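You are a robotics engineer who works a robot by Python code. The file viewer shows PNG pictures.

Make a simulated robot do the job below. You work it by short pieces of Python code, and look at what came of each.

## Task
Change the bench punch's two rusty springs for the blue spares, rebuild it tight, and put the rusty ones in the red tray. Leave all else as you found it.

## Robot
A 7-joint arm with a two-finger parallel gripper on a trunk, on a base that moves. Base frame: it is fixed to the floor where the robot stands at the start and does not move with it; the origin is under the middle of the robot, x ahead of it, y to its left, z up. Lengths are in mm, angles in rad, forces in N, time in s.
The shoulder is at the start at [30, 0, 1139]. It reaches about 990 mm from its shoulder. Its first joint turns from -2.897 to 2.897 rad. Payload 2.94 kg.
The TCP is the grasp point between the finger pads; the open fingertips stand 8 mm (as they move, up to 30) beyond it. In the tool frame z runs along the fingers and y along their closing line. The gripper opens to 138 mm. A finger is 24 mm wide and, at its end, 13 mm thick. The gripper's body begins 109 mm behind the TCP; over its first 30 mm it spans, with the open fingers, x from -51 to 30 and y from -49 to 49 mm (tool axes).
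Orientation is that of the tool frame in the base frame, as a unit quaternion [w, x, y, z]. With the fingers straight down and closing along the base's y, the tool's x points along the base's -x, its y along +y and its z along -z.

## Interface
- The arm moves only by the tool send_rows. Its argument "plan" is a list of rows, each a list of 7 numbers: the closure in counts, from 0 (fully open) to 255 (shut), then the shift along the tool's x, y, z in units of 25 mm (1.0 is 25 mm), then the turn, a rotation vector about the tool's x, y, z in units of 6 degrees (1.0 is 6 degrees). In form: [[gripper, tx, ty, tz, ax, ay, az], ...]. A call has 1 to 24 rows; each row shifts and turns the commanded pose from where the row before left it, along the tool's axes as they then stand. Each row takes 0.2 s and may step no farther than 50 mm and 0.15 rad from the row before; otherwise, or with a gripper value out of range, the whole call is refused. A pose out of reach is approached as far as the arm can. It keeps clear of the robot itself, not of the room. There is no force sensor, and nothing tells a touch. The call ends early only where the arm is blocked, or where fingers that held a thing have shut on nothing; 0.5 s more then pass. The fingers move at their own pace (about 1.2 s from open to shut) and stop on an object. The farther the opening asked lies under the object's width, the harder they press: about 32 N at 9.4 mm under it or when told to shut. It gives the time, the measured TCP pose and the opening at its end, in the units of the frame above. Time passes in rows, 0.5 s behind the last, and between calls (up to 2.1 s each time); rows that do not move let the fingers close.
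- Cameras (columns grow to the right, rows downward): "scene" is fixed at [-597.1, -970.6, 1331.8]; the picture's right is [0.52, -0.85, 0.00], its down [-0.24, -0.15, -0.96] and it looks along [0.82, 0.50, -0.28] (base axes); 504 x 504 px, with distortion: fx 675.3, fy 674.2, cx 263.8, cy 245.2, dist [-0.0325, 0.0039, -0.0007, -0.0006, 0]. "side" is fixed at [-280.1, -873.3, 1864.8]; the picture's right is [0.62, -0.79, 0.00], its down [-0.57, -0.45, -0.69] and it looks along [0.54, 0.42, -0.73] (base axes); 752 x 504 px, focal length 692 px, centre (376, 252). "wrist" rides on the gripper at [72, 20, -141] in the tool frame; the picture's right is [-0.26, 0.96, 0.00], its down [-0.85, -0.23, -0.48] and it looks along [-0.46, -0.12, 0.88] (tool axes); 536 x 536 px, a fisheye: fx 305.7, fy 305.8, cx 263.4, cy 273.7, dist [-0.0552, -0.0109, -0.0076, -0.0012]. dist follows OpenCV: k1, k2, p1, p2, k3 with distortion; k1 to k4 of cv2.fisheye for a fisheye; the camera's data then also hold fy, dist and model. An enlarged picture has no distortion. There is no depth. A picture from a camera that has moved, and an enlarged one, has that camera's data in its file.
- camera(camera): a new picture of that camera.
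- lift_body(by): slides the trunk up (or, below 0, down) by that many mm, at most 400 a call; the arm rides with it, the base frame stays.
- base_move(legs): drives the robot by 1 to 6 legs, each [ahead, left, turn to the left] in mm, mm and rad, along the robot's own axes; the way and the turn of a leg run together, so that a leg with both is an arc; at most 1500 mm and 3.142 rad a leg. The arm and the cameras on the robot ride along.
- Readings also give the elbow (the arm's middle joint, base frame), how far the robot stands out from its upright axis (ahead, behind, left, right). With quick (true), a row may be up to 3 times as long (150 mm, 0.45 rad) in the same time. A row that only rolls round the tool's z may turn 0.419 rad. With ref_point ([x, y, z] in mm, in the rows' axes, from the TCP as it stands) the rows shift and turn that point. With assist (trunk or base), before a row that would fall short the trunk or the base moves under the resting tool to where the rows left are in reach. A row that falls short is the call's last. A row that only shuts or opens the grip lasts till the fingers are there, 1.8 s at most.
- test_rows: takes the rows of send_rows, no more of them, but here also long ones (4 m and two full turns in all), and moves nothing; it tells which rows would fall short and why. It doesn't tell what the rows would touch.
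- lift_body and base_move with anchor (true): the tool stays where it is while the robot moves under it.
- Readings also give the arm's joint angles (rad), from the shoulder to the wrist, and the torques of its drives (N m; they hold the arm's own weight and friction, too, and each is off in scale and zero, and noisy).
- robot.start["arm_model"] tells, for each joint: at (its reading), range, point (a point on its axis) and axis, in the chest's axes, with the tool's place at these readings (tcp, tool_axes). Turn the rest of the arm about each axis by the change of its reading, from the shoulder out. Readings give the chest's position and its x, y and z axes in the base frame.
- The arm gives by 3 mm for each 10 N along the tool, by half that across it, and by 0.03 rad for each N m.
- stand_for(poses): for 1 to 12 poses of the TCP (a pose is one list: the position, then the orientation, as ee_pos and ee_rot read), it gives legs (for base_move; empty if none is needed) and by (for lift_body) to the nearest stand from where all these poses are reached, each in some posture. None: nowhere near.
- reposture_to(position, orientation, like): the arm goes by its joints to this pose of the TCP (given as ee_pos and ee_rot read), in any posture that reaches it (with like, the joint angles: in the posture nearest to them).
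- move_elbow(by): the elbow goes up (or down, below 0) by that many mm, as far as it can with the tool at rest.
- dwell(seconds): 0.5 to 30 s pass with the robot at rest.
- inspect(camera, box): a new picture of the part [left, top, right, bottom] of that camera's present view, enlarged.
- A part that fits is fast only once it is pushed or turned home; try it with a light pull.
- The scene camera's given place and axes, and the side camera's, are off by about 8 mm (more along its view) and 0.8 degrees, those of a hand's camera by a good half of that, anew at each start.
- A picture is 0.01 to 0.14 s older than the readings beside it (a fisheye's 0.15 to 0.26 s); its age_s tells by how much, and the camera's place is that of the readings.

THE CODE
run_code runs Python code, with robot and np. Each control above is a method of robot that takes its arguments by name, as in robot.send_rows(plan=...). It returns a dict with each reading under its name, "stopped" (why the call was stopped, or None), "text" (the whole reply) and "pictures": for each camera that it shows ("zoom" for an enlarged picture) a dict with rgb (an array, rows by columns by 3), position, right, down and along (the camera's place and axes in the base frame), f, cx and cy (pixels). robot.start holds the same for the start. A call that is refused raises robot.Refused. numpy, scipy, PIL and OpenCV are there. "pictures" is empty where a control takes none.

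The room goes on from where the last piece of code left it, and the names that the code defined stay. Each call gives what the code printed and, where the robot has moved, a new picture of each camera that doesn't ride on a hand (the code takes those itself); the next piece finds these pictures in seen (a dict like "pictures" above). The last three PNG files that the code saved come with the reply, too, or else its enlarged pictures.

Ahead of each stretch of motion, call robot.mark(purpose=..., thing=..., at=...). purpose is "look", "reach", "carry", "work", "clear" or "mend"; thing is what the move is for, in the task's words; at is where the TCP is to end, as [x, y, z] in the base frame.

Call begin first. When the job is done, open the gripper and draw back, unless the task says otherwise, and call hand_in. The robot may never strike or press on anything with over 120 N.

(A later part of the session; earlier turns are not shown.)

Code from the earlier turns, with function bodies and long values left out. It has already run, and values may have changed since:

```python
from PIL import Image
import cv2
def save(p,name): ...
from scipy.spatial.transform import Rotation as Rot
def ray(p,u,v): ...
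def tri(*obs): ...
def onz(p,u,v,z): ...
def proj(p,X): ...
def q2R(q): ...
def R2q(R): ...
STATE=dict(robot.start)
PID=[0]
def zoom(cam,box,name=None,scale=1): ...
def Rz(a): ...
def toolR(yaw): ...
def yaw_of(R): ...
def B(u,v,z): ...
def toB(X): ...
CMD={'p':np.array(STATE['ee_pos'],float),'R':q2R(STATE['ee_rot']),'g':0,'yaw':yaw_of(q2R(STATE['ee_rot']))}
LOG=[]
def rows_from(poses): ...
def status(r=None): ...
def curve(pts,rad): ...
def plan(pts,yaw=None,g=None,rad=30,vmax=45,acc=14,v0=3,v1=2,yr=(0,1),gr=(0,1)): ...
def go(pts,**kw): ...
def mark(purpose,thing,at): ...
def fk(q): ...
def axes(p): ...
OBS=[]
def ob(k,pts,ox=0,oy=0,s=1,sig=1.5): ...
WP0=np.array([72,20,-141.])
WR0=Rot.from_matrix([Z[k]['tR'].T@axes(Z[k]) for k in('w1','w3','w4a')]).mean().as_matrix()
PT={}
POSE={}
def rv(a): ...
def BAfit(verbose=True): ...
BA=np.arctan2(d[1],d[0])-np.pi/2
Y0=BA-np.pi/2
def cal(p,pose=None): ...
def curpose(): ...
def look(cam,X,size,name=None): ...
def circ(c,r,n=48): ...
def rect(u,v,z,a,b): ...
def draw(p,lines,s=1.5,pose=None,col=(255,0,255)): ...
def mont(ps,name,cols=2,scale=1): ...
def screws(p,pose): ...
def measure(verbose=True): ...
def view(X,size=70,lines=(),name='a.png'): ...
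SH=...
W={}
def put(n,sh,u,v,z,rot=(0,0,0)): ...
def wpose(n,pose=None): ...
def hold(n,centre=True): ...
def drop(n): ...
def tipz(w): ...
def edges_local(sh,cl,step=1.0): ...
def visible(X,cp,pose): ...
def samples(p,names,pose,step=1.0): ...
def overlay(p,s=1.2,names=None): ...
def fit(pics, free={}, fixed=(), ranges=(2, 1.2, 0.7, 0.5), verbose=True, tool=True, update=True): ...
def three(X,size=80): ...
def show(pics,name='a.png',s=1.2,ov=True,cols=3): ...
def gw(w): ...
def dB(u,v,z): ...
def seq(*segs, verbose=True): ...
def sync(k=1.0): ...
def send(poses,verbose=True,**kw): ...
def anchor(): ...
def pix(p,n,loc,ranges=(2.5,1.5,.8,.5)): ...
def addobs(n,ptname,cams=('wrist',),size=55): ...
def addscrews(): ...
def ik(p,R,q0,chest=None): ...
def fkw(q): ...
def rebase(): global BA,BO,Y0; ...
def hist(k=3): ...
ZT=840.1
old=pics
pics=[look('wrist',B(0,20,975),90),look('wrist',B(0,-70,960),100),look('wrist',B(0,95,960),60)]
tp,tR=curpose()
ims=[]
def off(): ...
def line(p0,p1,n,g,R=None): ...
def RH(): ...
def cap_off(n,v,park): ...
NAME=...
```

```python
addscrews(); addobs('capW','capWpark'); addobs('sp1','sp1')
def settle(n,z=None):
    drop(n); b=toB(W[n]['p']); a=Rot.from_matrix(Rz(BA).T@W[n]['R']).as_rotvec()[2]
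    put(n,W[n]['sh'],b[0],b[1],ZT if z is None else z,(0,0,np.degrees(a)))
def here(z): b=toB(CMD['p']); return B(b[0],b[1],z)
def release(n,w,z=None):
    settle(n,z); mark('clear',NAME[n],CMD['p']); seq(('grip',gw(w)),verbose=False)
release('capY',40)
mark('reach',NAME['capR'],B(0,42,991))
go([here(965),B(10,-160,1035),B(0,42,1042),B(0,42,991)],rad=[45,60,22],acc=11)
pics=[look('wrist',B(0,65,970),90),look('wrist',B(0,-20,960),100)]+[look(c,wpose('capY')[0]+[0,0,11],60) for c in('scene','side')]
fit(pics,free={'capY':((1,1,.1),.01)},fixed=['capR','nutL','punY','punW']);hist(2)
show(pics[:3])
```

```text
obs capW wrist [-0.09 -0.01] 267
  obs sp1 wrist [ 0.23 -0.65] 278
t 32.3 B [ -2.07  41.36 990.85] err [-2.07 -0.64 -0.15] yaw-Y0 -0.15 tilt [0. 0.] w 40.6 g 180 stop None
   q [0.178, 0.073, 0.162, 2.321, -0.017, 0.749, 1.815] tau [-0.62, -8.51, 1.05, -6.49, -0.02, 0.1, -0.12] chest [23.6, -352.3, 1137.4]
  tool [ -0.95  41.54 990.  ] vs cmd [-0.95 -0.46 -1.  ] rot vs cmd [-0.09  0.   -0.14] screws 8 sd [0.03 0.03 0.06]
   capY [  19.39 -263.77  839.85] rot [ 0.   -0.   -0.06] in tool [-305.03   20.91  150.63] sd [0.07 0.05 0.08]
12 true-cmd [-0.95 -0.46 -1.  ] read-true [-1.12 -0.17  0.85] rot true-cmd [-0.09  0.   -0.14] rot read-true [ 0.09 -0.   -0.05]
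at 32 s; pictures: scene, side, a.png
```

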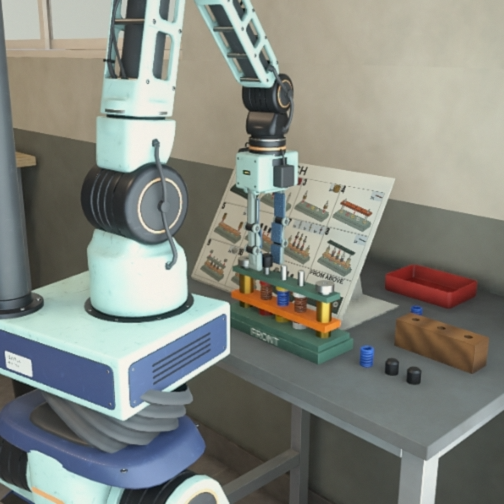

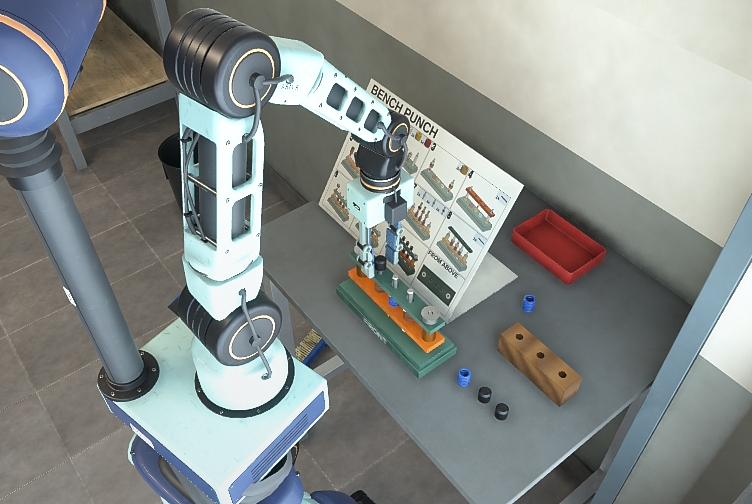

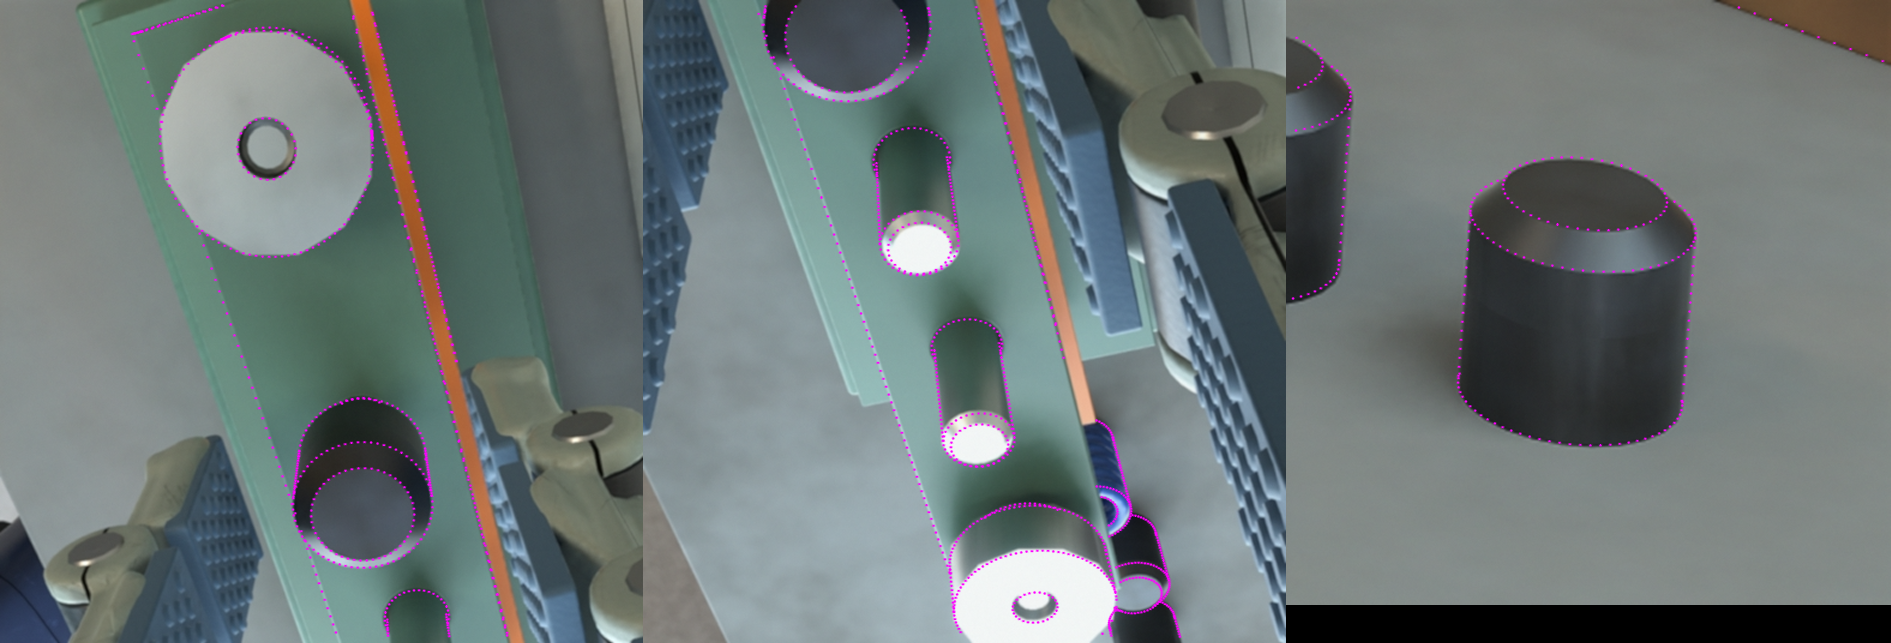

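```python
addscrews(); addobs('capR','capR'); addobs('nutL','nutL'); addobs('nutR','nutR')
cap_off('capR',42,(20,-303))
```

```text
obs capR wrist [ 0.01 -0.11] 273
  obs nutL wrist [-0.02  0.08] 257
  obs nutR wrist [0.03 0.38] 256
t 33.7 B [   0.22   42.13 1001.45] err [-0.73 -0.33  0.46] yaw-Y0 -0.15 tilt [0. 0.] w 21.9 g 235 stop None
   q [0.176, 0.056, 0.162, 2.302, -0.014, 0.784, 1.812] tau [-0.76, -8.97, 1.43, -6.87, 0.04, -0.09, -0.1] chest [23.5, -352.3, 1137.4]
  seen 8 rms 0.56 B [  1.03  42.6  999.95] vs cmd [ 0.08  0.13 -1.04] vs read [ 0.81  0.47 -1.5 ] rot vs cmd (deg, bench) [-0.05  0.01 -0.17]
t 37.5 B [  18.92 -302.78  871.95] err [-1.08  0.22  0.55] yaw-Y0 -0.15 tilt [0. 0.] w 21.9 g 235 stop None
   q [0.789, 0.571, -0.168, 2.033, 0.173, 0.552, 0.74] tau [-0.61, -15.33, 1.1, -4.91, 0.06, -0.06, -0.1] chest [23.5, -352.3, 1137.7]
  tool [  18.61 -303.55  871.44] vs cmd [-1.39 -0.55  0.04] rot vs cmd [-0.05  0.06 -0.13] screws 8 sd [0.05 0.03 0.08]
   capR [  18.63 -304.09  840.96] rot [ 0.01  0.18 -0.1 ] in tool [-0.51  0.05 30.48] sd [0.1  0.08 0.11]
13 true-cmd [ 0.08  0.13 -1.04] read-true [-0.81 -0.47  1.5 ] rot true-cmd [-0.05  0.01 -0.17] rot read-true [ 0.05 -0.01 -0.02]
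14 true-cmd [-1.39 -0.55  0.04] read-true [0.31 0.77 0.51] rot true-cmd [-0.05  0.06 -0.13] rot read-true [ 0.05 -0.06 -0.06]
at 37 s; pictures: scene, side, a.png
```

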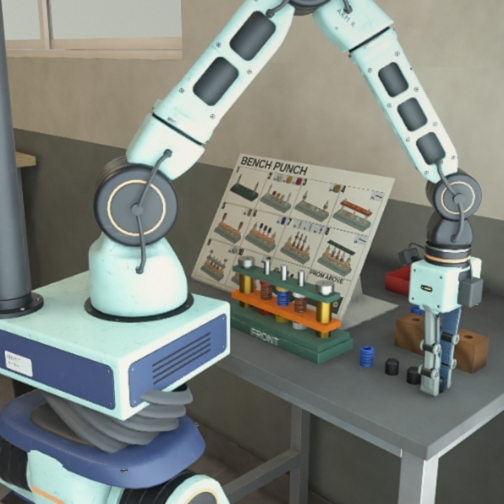

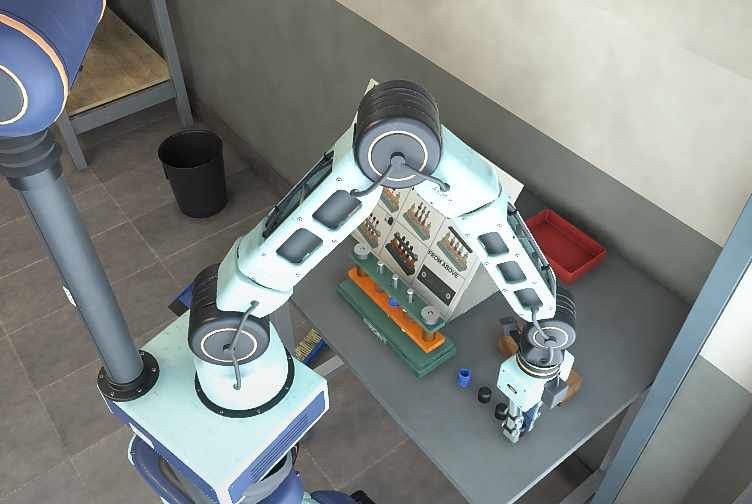

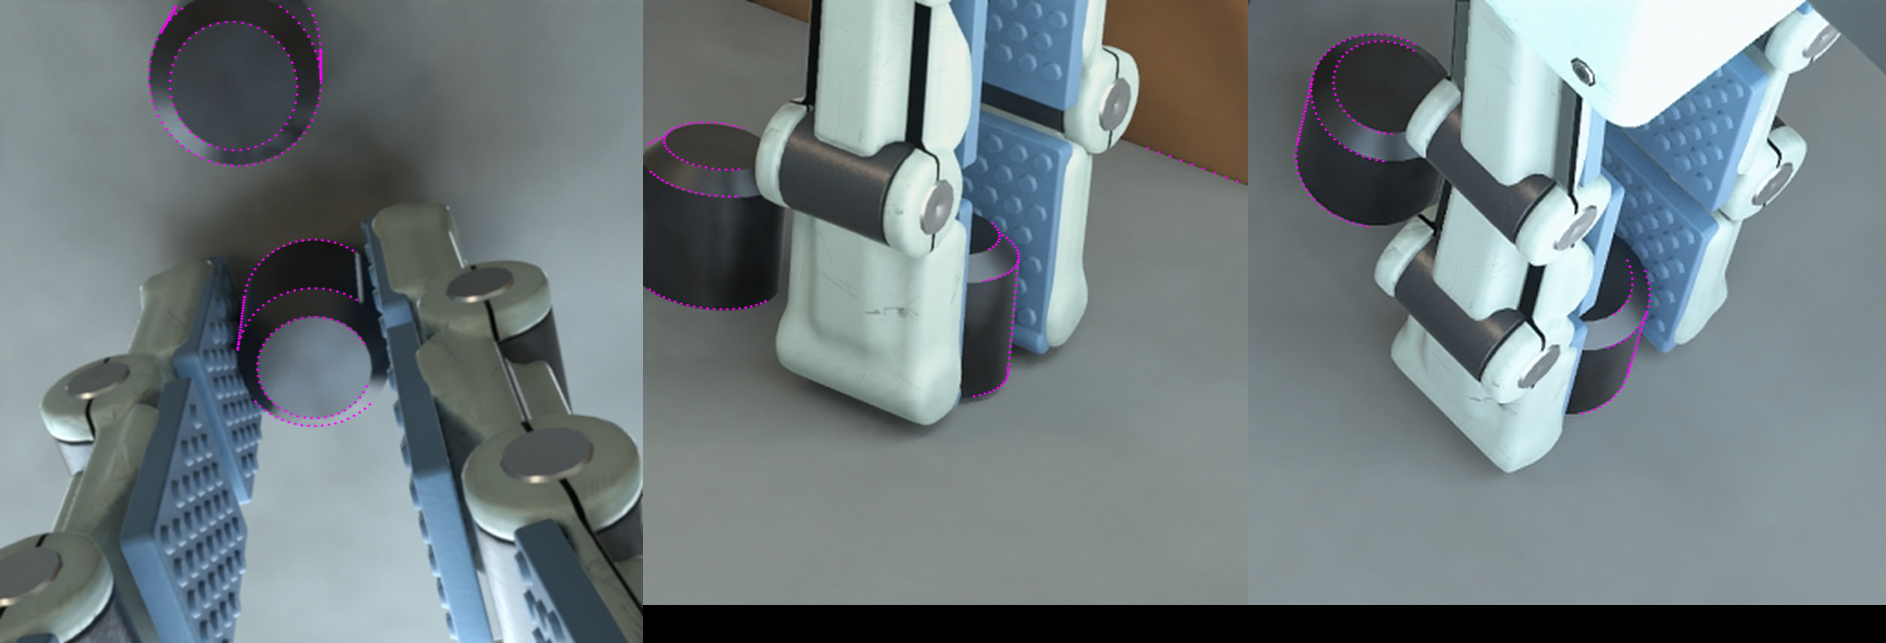

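```python
_el=edges_local
def edges_local(sh,cl,step=1.0):
    if sh!='nut': return _el(sh,cl,step)
    SH['_n']=dict(prof=[(11,0),(11,5)],rings=[(0,0,16,4.2)]);P,T=_el('_n',cl,step);P=[P];T=[T]
    for k in range(12):
        a,b=[np.array([16*np.cos(t),16*np.sin(t),0]) for t in np.radians([30*k,30*k+30])];n=max(2,int(7/step))
        for z in(5,16): P.append(a+np.outer(np.linspace(.12,.88,n),b-a)+[0,0,z]);T.append(np.tile((b-a)/np.linalg.norm(b-a),(n,1)))
    return np.vstack(P),np.vstack(T)
pics=[look(c,B(0,v,955),55) for c in('scene','side') for v in(-95,95)]
fit(pics,free={n:(.3,(.01,.01,5)) for n in('nutR','nutL')})
settle('capR'); mark('clear',NAME['capR'],CMD['p'])
seq(('poses',[(CMD['p']-[0,0,1],CMD['R'],CMD['g'])]),('grip',gw(44)),verbose=False)
mark('reach',NAME['nutR'],B(0,-95,979))
go([here(955),B(8,-190,1030),B(0.8,-95,1032),B(0.8,-95,979.8)],rad=[40,45,22],acc=11,yaw=Y0-np.radians(75),yr=(.12,.88))
pics=three(B(0,-95,955),70)+[look('wrist',B(0,-30,955),100)]+[look(c,wpose('capR')[0]+[0,0,11],60) for c in('scene','side')]
fit(pics,free={'capR':((1,1,.1),.01),'nutR':(.1,(.01,.01,5))},fixed=['bar','punY','punW']);hist(1)
show(pics)
```

```text
tool [  18.81 -303.41  871.39] vs cmd [-1.19 -0.41 -0.01] rot vs cmd [-0.02  0.02 -0.16] screws 8 sd [0.23 0.19 0.1 ]
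   nutR [ -0.02 -95.1  946.13] rot [-0.   -0.    0.08] in tool [208.24 -19.31 -74.8 ] sd [0.08 0.07 0.06]
   nutL [ -0.06  94.96 946.02] rot [ 0.   -0.   -0.07] in tool [398.3  -19.78 -74.75] sd [0.08 0.09 0.06]
t 41.8 B [ -1.65 -95.19 980.75] err [-2.45 -0.19  0.95] yaw-Y0 -75.15 tilt [-0.22 -0.06] w 44.1 g 173 stop None
   q [0.202, 0.099, -0.257, 2.334, 0.037, 0.717, 2.642] tau [-0.46, -9.56, 1.51, -5.71, 0.03, -0.03, -0.16] chest [23.7, -352.3, 1137.7]
  tool [ -2.37 -95.94 981.  ] vs cmd [-3.17 -0.94  1.2 ] rot vs cmd [ 0.26  0.32 -0.27] screws 8 sd [0.04 0.05 0.12]
   capR [  18.87 -303.22  839.86] rot [ 0.   -0.   -0.13] in tool [-31.57 206.68 140.08] sd [0.08 0.05 0.08]
   nutR [ -0.   -95.12 946.07] rot [-0.   -0.   -0.05] in tool [ 2.64  0.   34.92] sd [0.05 0.05 0.04]
16 true-cmd [-3.17 -0.94  1.2 ] read-true [ 0.72  0.76 -0.24] rot true-cmd [ 0.26  0.32 -0.27] rot read-true [-0.31 -0.09  0.12]
at 42 s; pictures: scene, side, a.png
```

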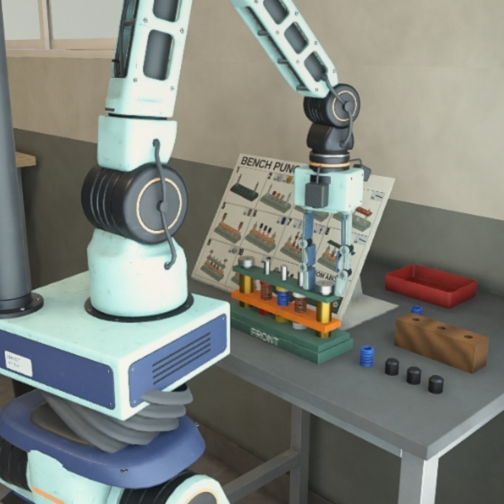

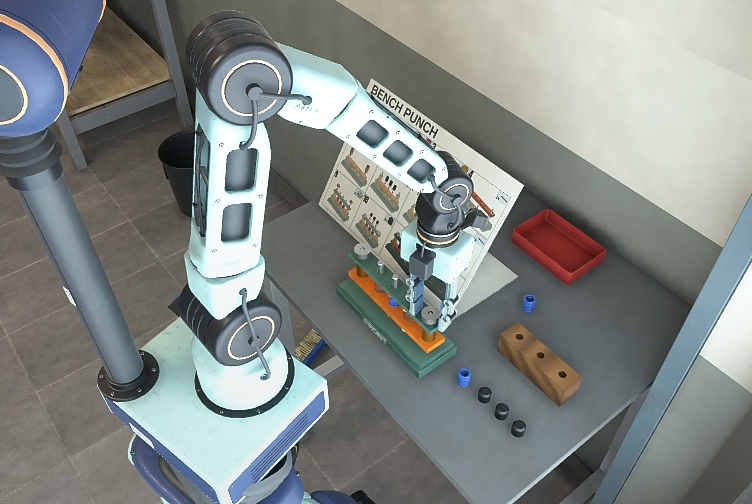

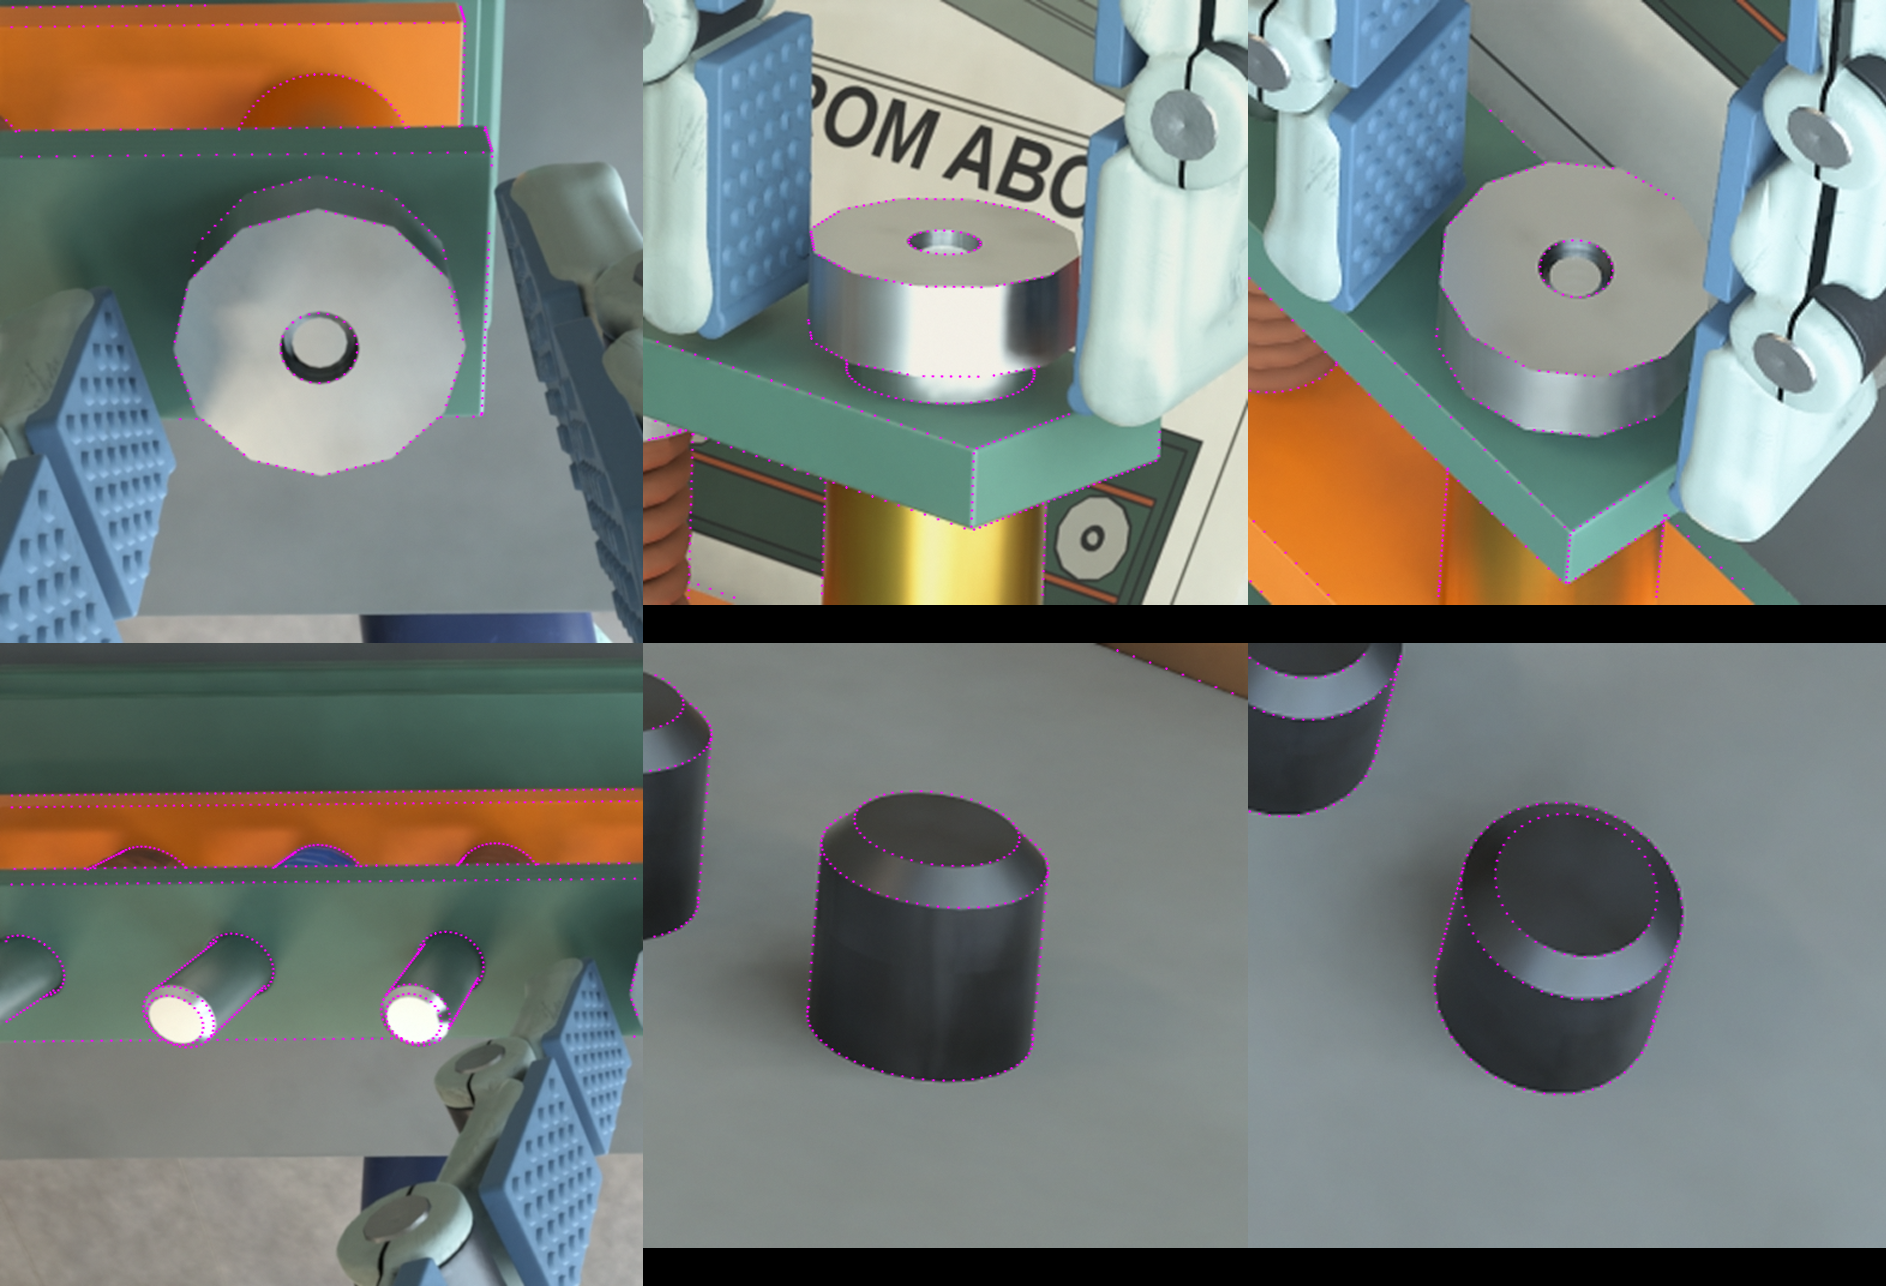

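```python
addscrews(); addobs('nutR','nutR'); addobs('nutL','nutL'); addobs('sp1','sp1')
BAfit(False); rebase()
fit(pics[:4],fixed=['bar','punY','punW','nutR'])
sync()
seq(('poses',line(CMD['p'],B(0,-95.05,979.3),2,CMD['g'])))
pics=three(B(0,-95,955),70)+[look('wrist',B(0,-30,955),100)]
fit(pics,fixed=['bar','punY','punW','nutR']);hist(1)
show(pics[:3])
```

```text
obs nutR wrist [-0.01  0.08] 205
  obs nutL wrist [ 0.58 -0.22] 237
  obs sp1 wrist [ 0.59 -0.12] 285
rms 0.6250114243141371 {'F44.3': np.float64(29.129533766275816)}
  tool [ -2.38 -95.91 981.06] vs cmd [-2.97 -0.82  1.29] rot vs cmd [ 0.27  0.29 -0.28] screws 8 sd [0.03 0.05 0.11]
t 42.5 B [  2.49 -95.34 978.92] err [ 2.49 -0.29 -0.38] yaw-Y0 -75.21 tilt [-0.22 -0.06] w 44.1 g 173 stop None
   q [0.201, 0.11, -0.255, 2.327, 0.04, 0.714, 2.642] tau [-0.64, -9.06, 1.55, -6.11, 0.03, -0.07, -0.13] chest [23.7, -352.3, 1137.7]
  tool [  0.74 -95.07 977.84] vs cmd [ 0.74 -0.02 -1.46] rot vs cmd [ 0.02  0.5  -0.14] screws 8 sd [0.04 0.04 0.06]
17 true-cmd [ 0.74 -0.02 -1.46] read-true [ 1.75 -0.27  1.09] rot true-cmd [ 0.02  0.5  -0.14] rot read-true [-0.08 -0.28 -0.01]
at 43 s; pictures: scene, side, a.png
```

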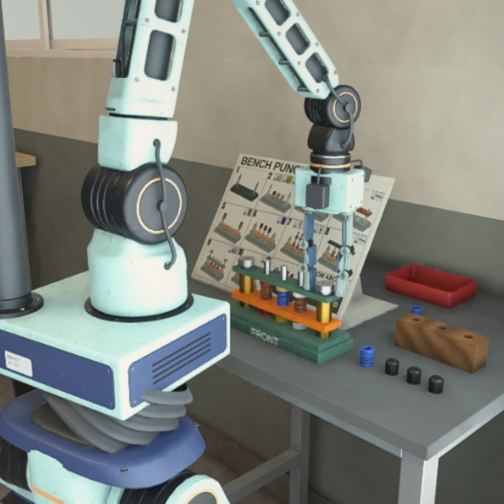

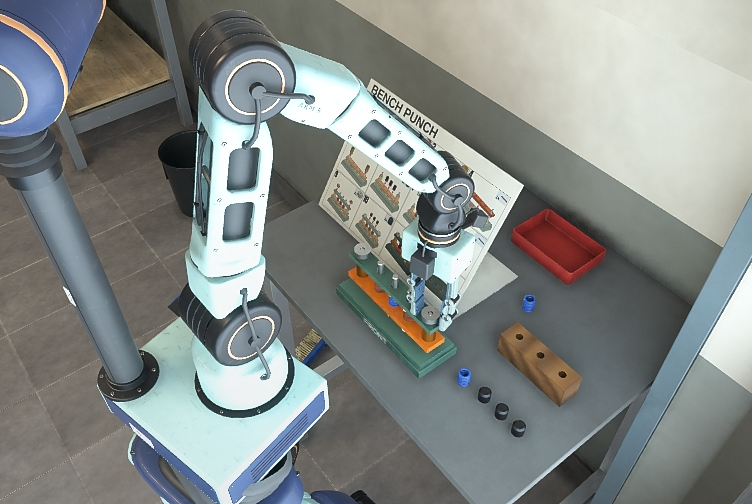

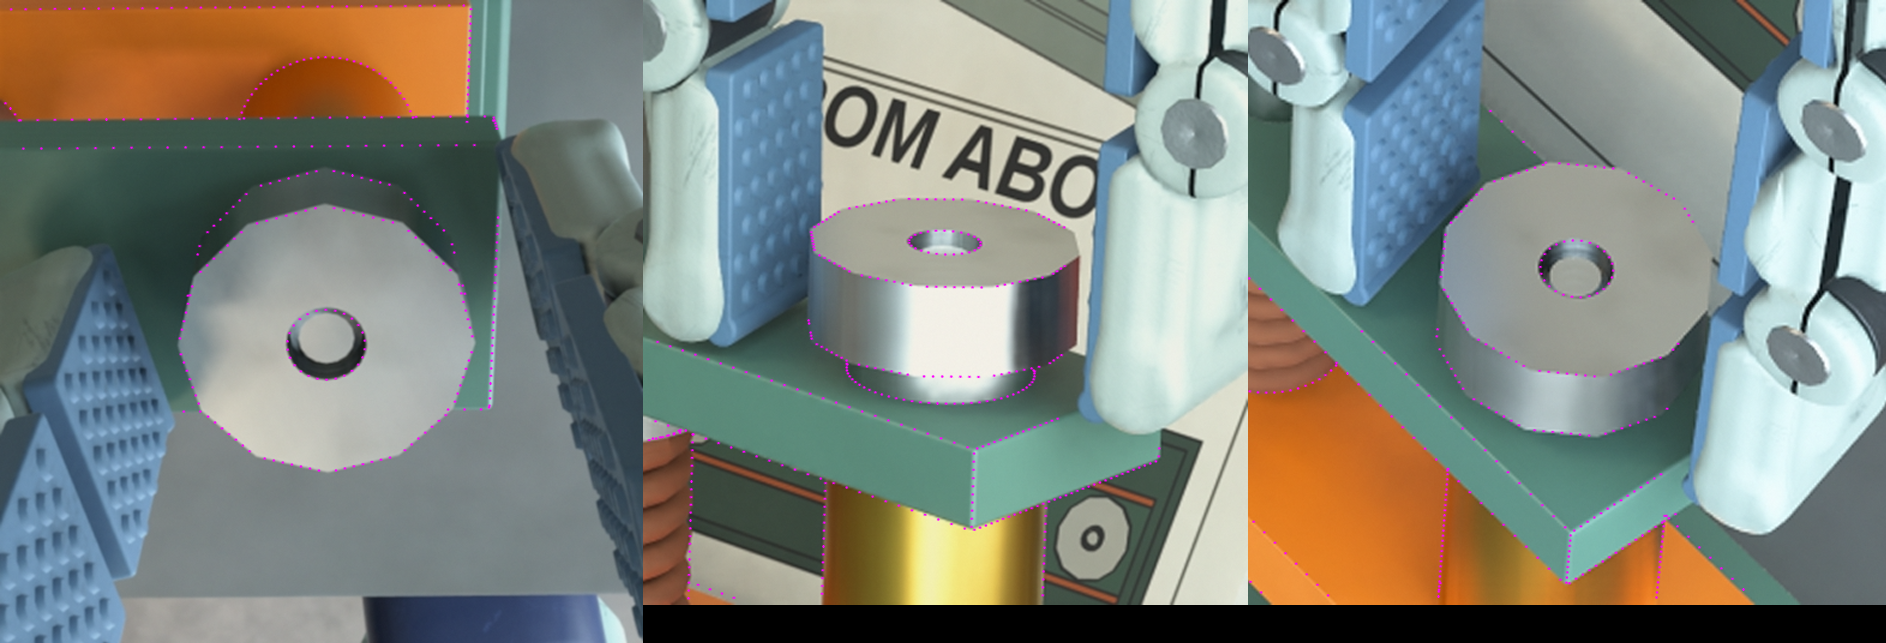

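```python
def roll(deg,dz=0,g=None,step=23,first=None,start=None):
    p0,y0=start or (CMD['p'],CMD['yaw']); g=CMD['g'] if g is None else g
    first=list(first if first is not None else [10]); rest=abs(deg)-sum(first)-8
    n=int(np.ceil(rest/step)); a=np.cumsum(first+[rest/n]*n+[8])*np.sign(deg)
    return ('poses',[(p0+np.array([0,0,dz*x/deg]),toolR(y0+np.radians(x)),g) for x in a],y0+np.radians(deg))
for dz in(0,1):
    try: print(dz,robot.test_rows(plan=rows_from(roll(315,dz)[1]))['text'])
    except Exception as e: print(dz,e)
GN=gw(19)
mark('work',NAME['nutR'],B(0,-95,979))
seq(('grip',GN),roll(90,0,GN,step=16,first=[3,5,8,12]))
pics=three(B(0,-95,955),70)+[look('wrist',B(0,-30,955),100),look('scene',B(0,80,930),110)]
fit(pics,free={'nutR':((.3,.3,1.5),(.01,.01,5)),'bar':(.3,.1)},fixed=['orange']);hist(1)
show(pics)
```

```text
0 every row is in reach
1 every row is in reach
t 45.7 B [ -1.71 -91.22 978.02] err [-1.71  3.83 -1.28] yaw-Y0 14.89 tilt [0. 0.] w 29.4 g 219 stop None
   q [0.312, 0.101, -0.133, 2.337, 0.019, 0.707, 1.096] tau [0.02, -9.66, 0.93, -8.66, -0.35, -1.59, -0.17] chest [22.2, -352.4, 1139.4]
  tool [ -0.76 -92.21 977.67] vs cmd [-0.76  2.84 -1.63] rot vs cmd [-0.04  0.01 -0.15] screws 8 sd [0.14 0.12 0.09]
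   nutR [  0.1  -95.04 946.29] rot [-0.   -0.   -5.64] in tool [-2.93  0.12 31.38] sd [0.12 0.1  0.1 ]
   bar [  0.05  -0.   936.08] rot [-0.05  0.08 -0.06] in tool [88.97 24.35 41.53] sd [0.09 0.08 0.06]
18 true-cmd [-0.76  2.84 -1.63] read-true [-0.95  0.99  0.35] rot true-cmd [-0.04  0.01 -0.15] rot read-true [ 0.04 -0.01  0.1 ]
at 46 s; pictures: scene, side, a.png
```

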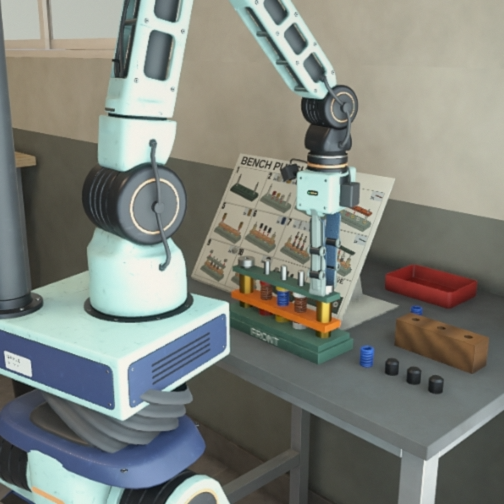

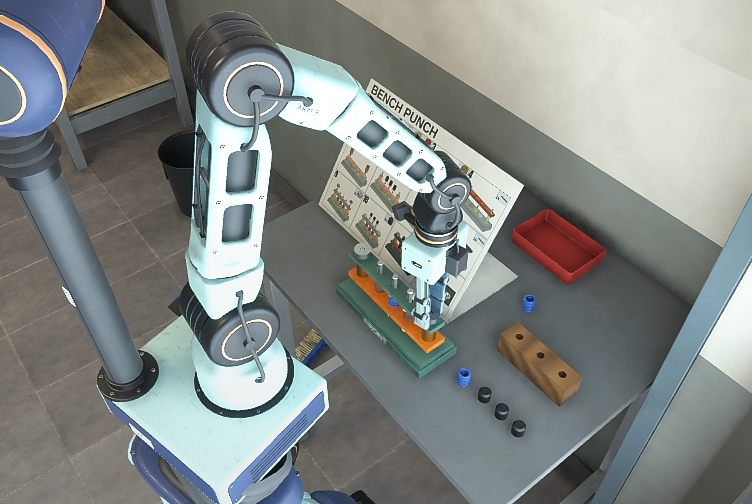

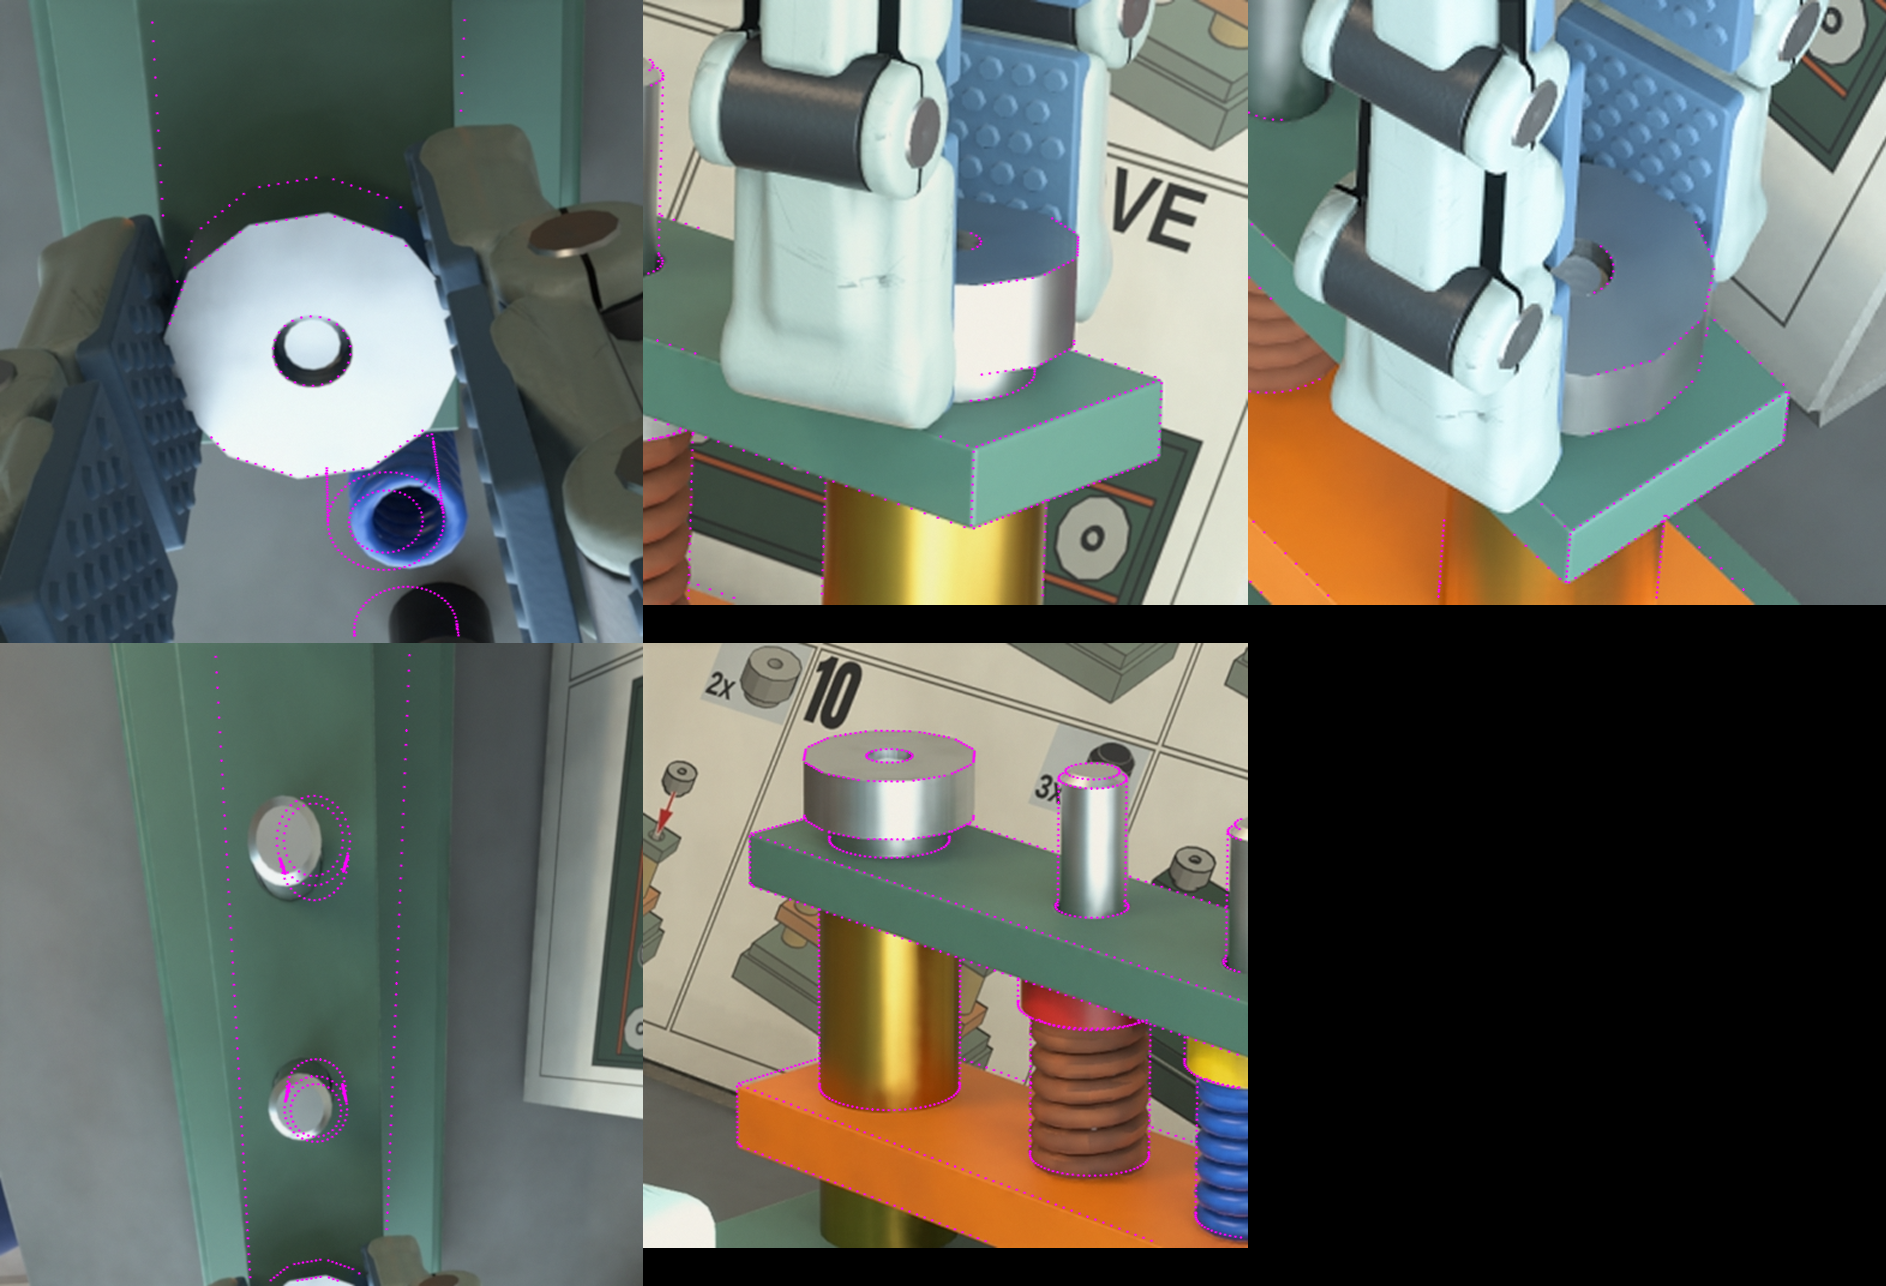

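```python
old=pics
pics=three(B(0,-95,955),70)+[look('wrist',B(0,-30,955),100)]
print([p['age_s'] for p in old],[p['age_s'] for p in pics])
p=pics[0];print(toB(p['position']-Rot.from_matrix(axes(p)@WR0.T).as_matrix()@WP0), np.degrees(yaw_of(axes(p)@WR0.T)-Y0))
p=old[0];print(toB(p['position']-Rot.from_matrix(axes(p)@WR0.T).as_matrix()@WP0), np.degrees(yaw_of(axes(p)@WR0.T)-Y0))
fit(pics,free={'nutR':((.3,.3,1.5),(.01,.01,5))},fixed=['bar','punY','punW'],ranges=(5,3,2,1.2,.7,.5))
show(pics); print(STATE['text'])
```

```text
[0.209, 0.064, 0.089, 0.209, 0.064] [0.209, 0.064, 0.089, 0.209]
[ -1.71 -90.1  978.19] 14.88449779423165
[ -1.71 -90.1  978.19] 14.88449779423165
  tool [  1.48 -92.45 978.08] vs cmd [ 1.48  2.6  -1.22] rot vs cmd [-0.07 -0.7  -0.53] screws 8 sd [0.09 0.06 0.09]
   nutR [  0.07 -95.1  946.34] rot [-0.   -0.   -6.51] in tool [-2.08 -2.4  31.72] sd [0.12 0.11 0.11]
clock: 45.7
ee_pos: [344.3, -486.8, 977.5]
ee_rot: [0.0, 0.7, 0.714, 0.0]
gripper_width: 29.4
joint angles: [0.312, 0.101, -0.133, 2.337, 0.019, 0.707, 1.096]
joint torques: [0.02, -9.66, 0.93, -8.66, -0.35, -1.59, -0.17]
elbow: [116.8, -381.5, 1492.0]
joints allow a turn about the tool's z of: [1.92, -4.189]
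trunk travel left (down, up): [-359.0, 95.0]
robot x, y, heading: [24.1, -352.3, 0.01]
stands out: [374.0, 283.0, 283.0, 283.0]
chest position: [22.2, -352.4, 1139.4]
chest axes: [[1.0, 0.0046, 0.0007], [-0.0046, 1.0, -0.0006], [-0.0007, 0.0006, 1.0]]
at 46 s; pictures: a.png
```

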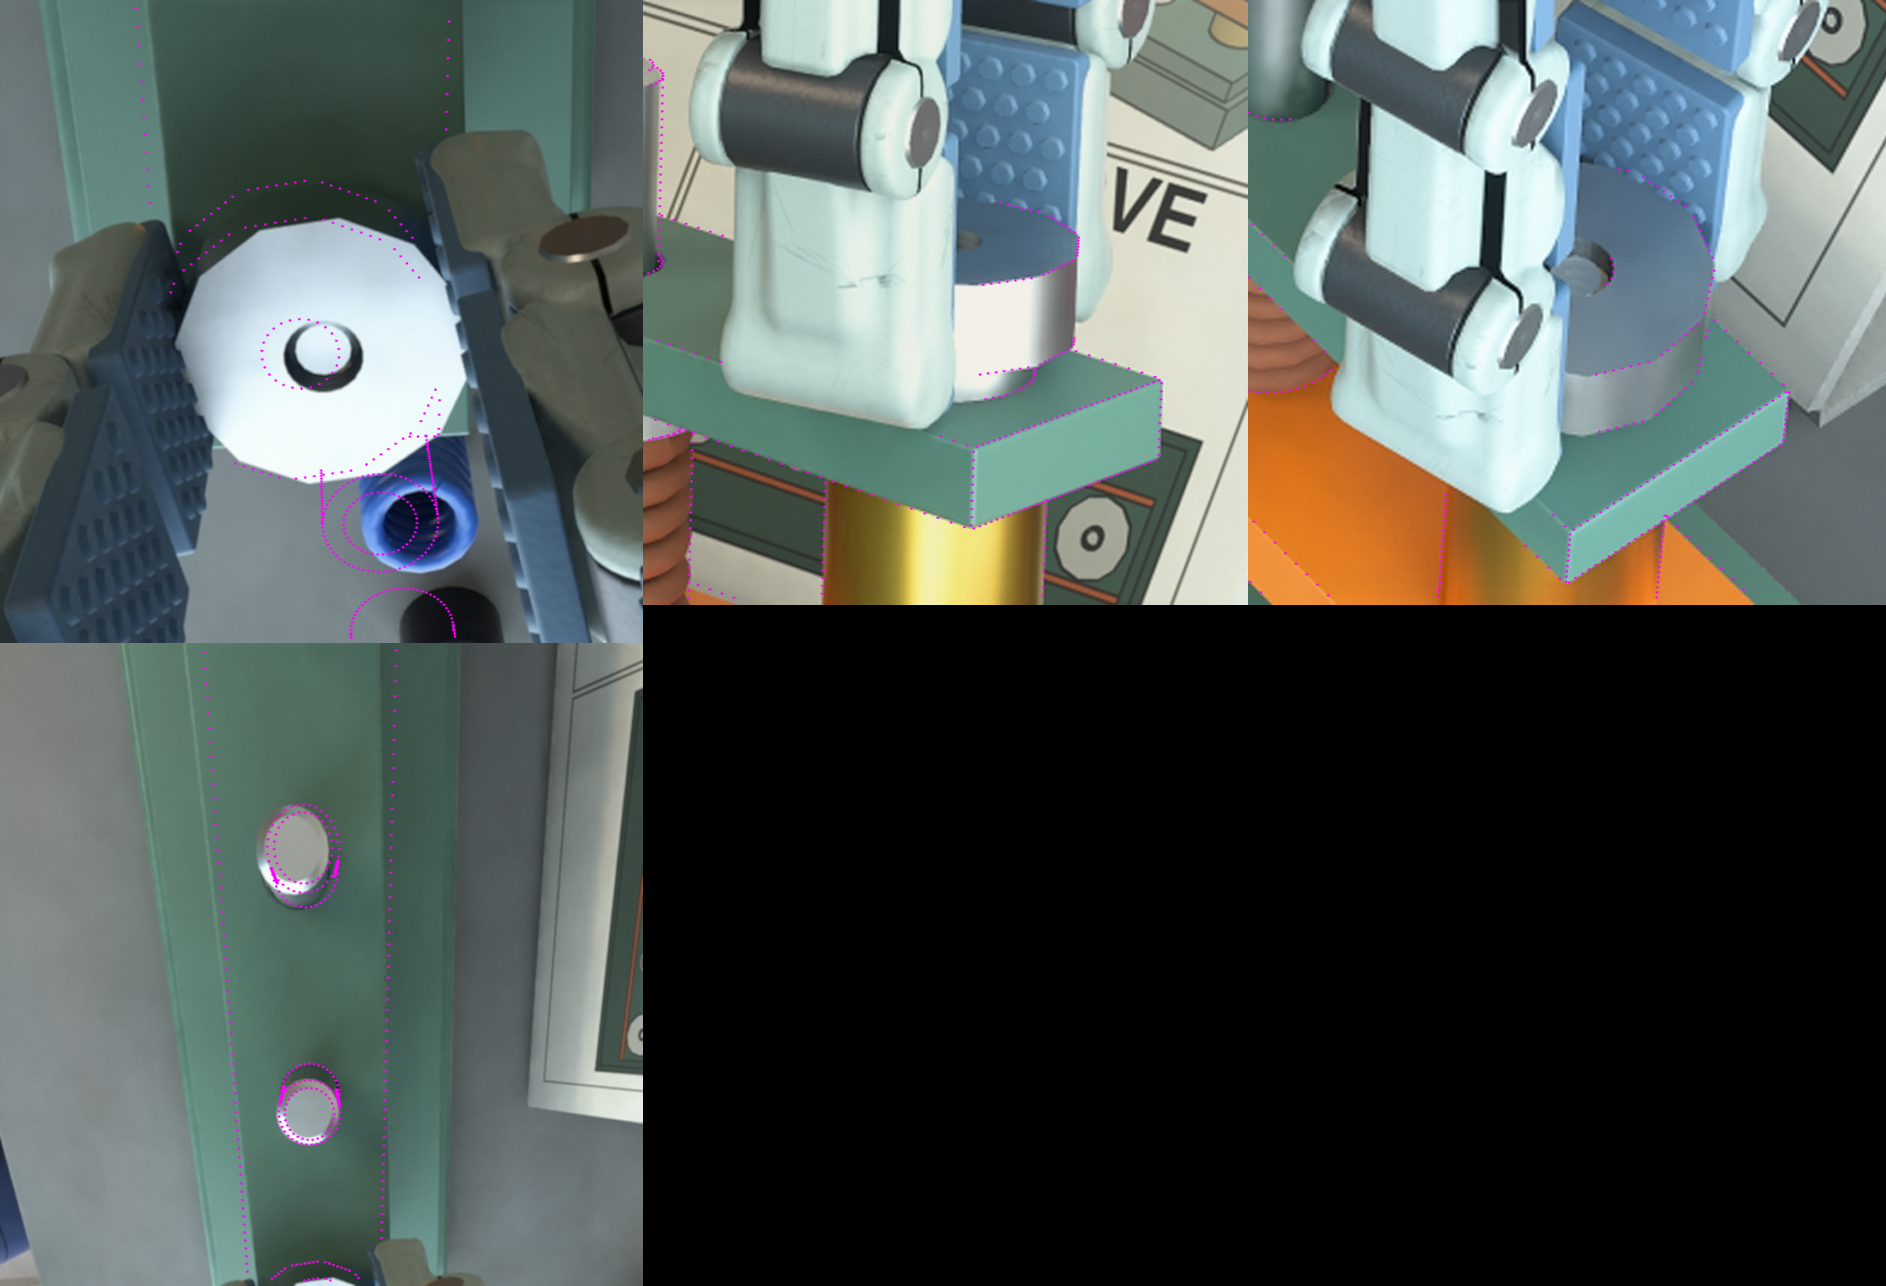

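```python
def rest(verbose=False):
    r=robot.dwell(seconds=0.5); STATE.update(r); POSE.pop(PID[0],None); LOG[-1]=(dict(CMD),{k:v for k,v in r.items() if k!='pictures'})
    if verbose: status()
rest(True)
put('bar','bar',0,0,936)
pics=three(B(0,-95,955),70)+[look('wrist',B(0,-30,955),100)]
fit(pics,free={'nutR':((.3,.3,1.5),(.01,.01,5))},fixed=['bar','punY','punW'])
show(pics)
```

```text
t 46.2 B [ -1.71 -91.22 978.02] err [-1.71  3.83 -1.28] yaw-Y0 14.89 tilt [0. 0.] w 29.4 g 219 stop None
   q [0.312, 0.101, -0.133, 2.337, 0.019, 0.707, 1.096] tau [-0.27, -9.42, 0.55, -8.41, -0.3, -1.65, -0.18] chest [22.2, -352.4, 1139.4]
  tool [ -0.97 -92.4  977.64] vs cmd [-0.97  2.65 -1.66] rot vs cmd [-0.08  0.07  0.04] screws 8 sd [0.05 0.06 0.08]
   nutR [ -0.05 -95.13 946.39] rot [-0.   -0.   -6.12] in tool [-2.85  0.23 31.26] sd [0.08 0.07 0.08]
at 46 s; pictures: scene, side, a.png
```

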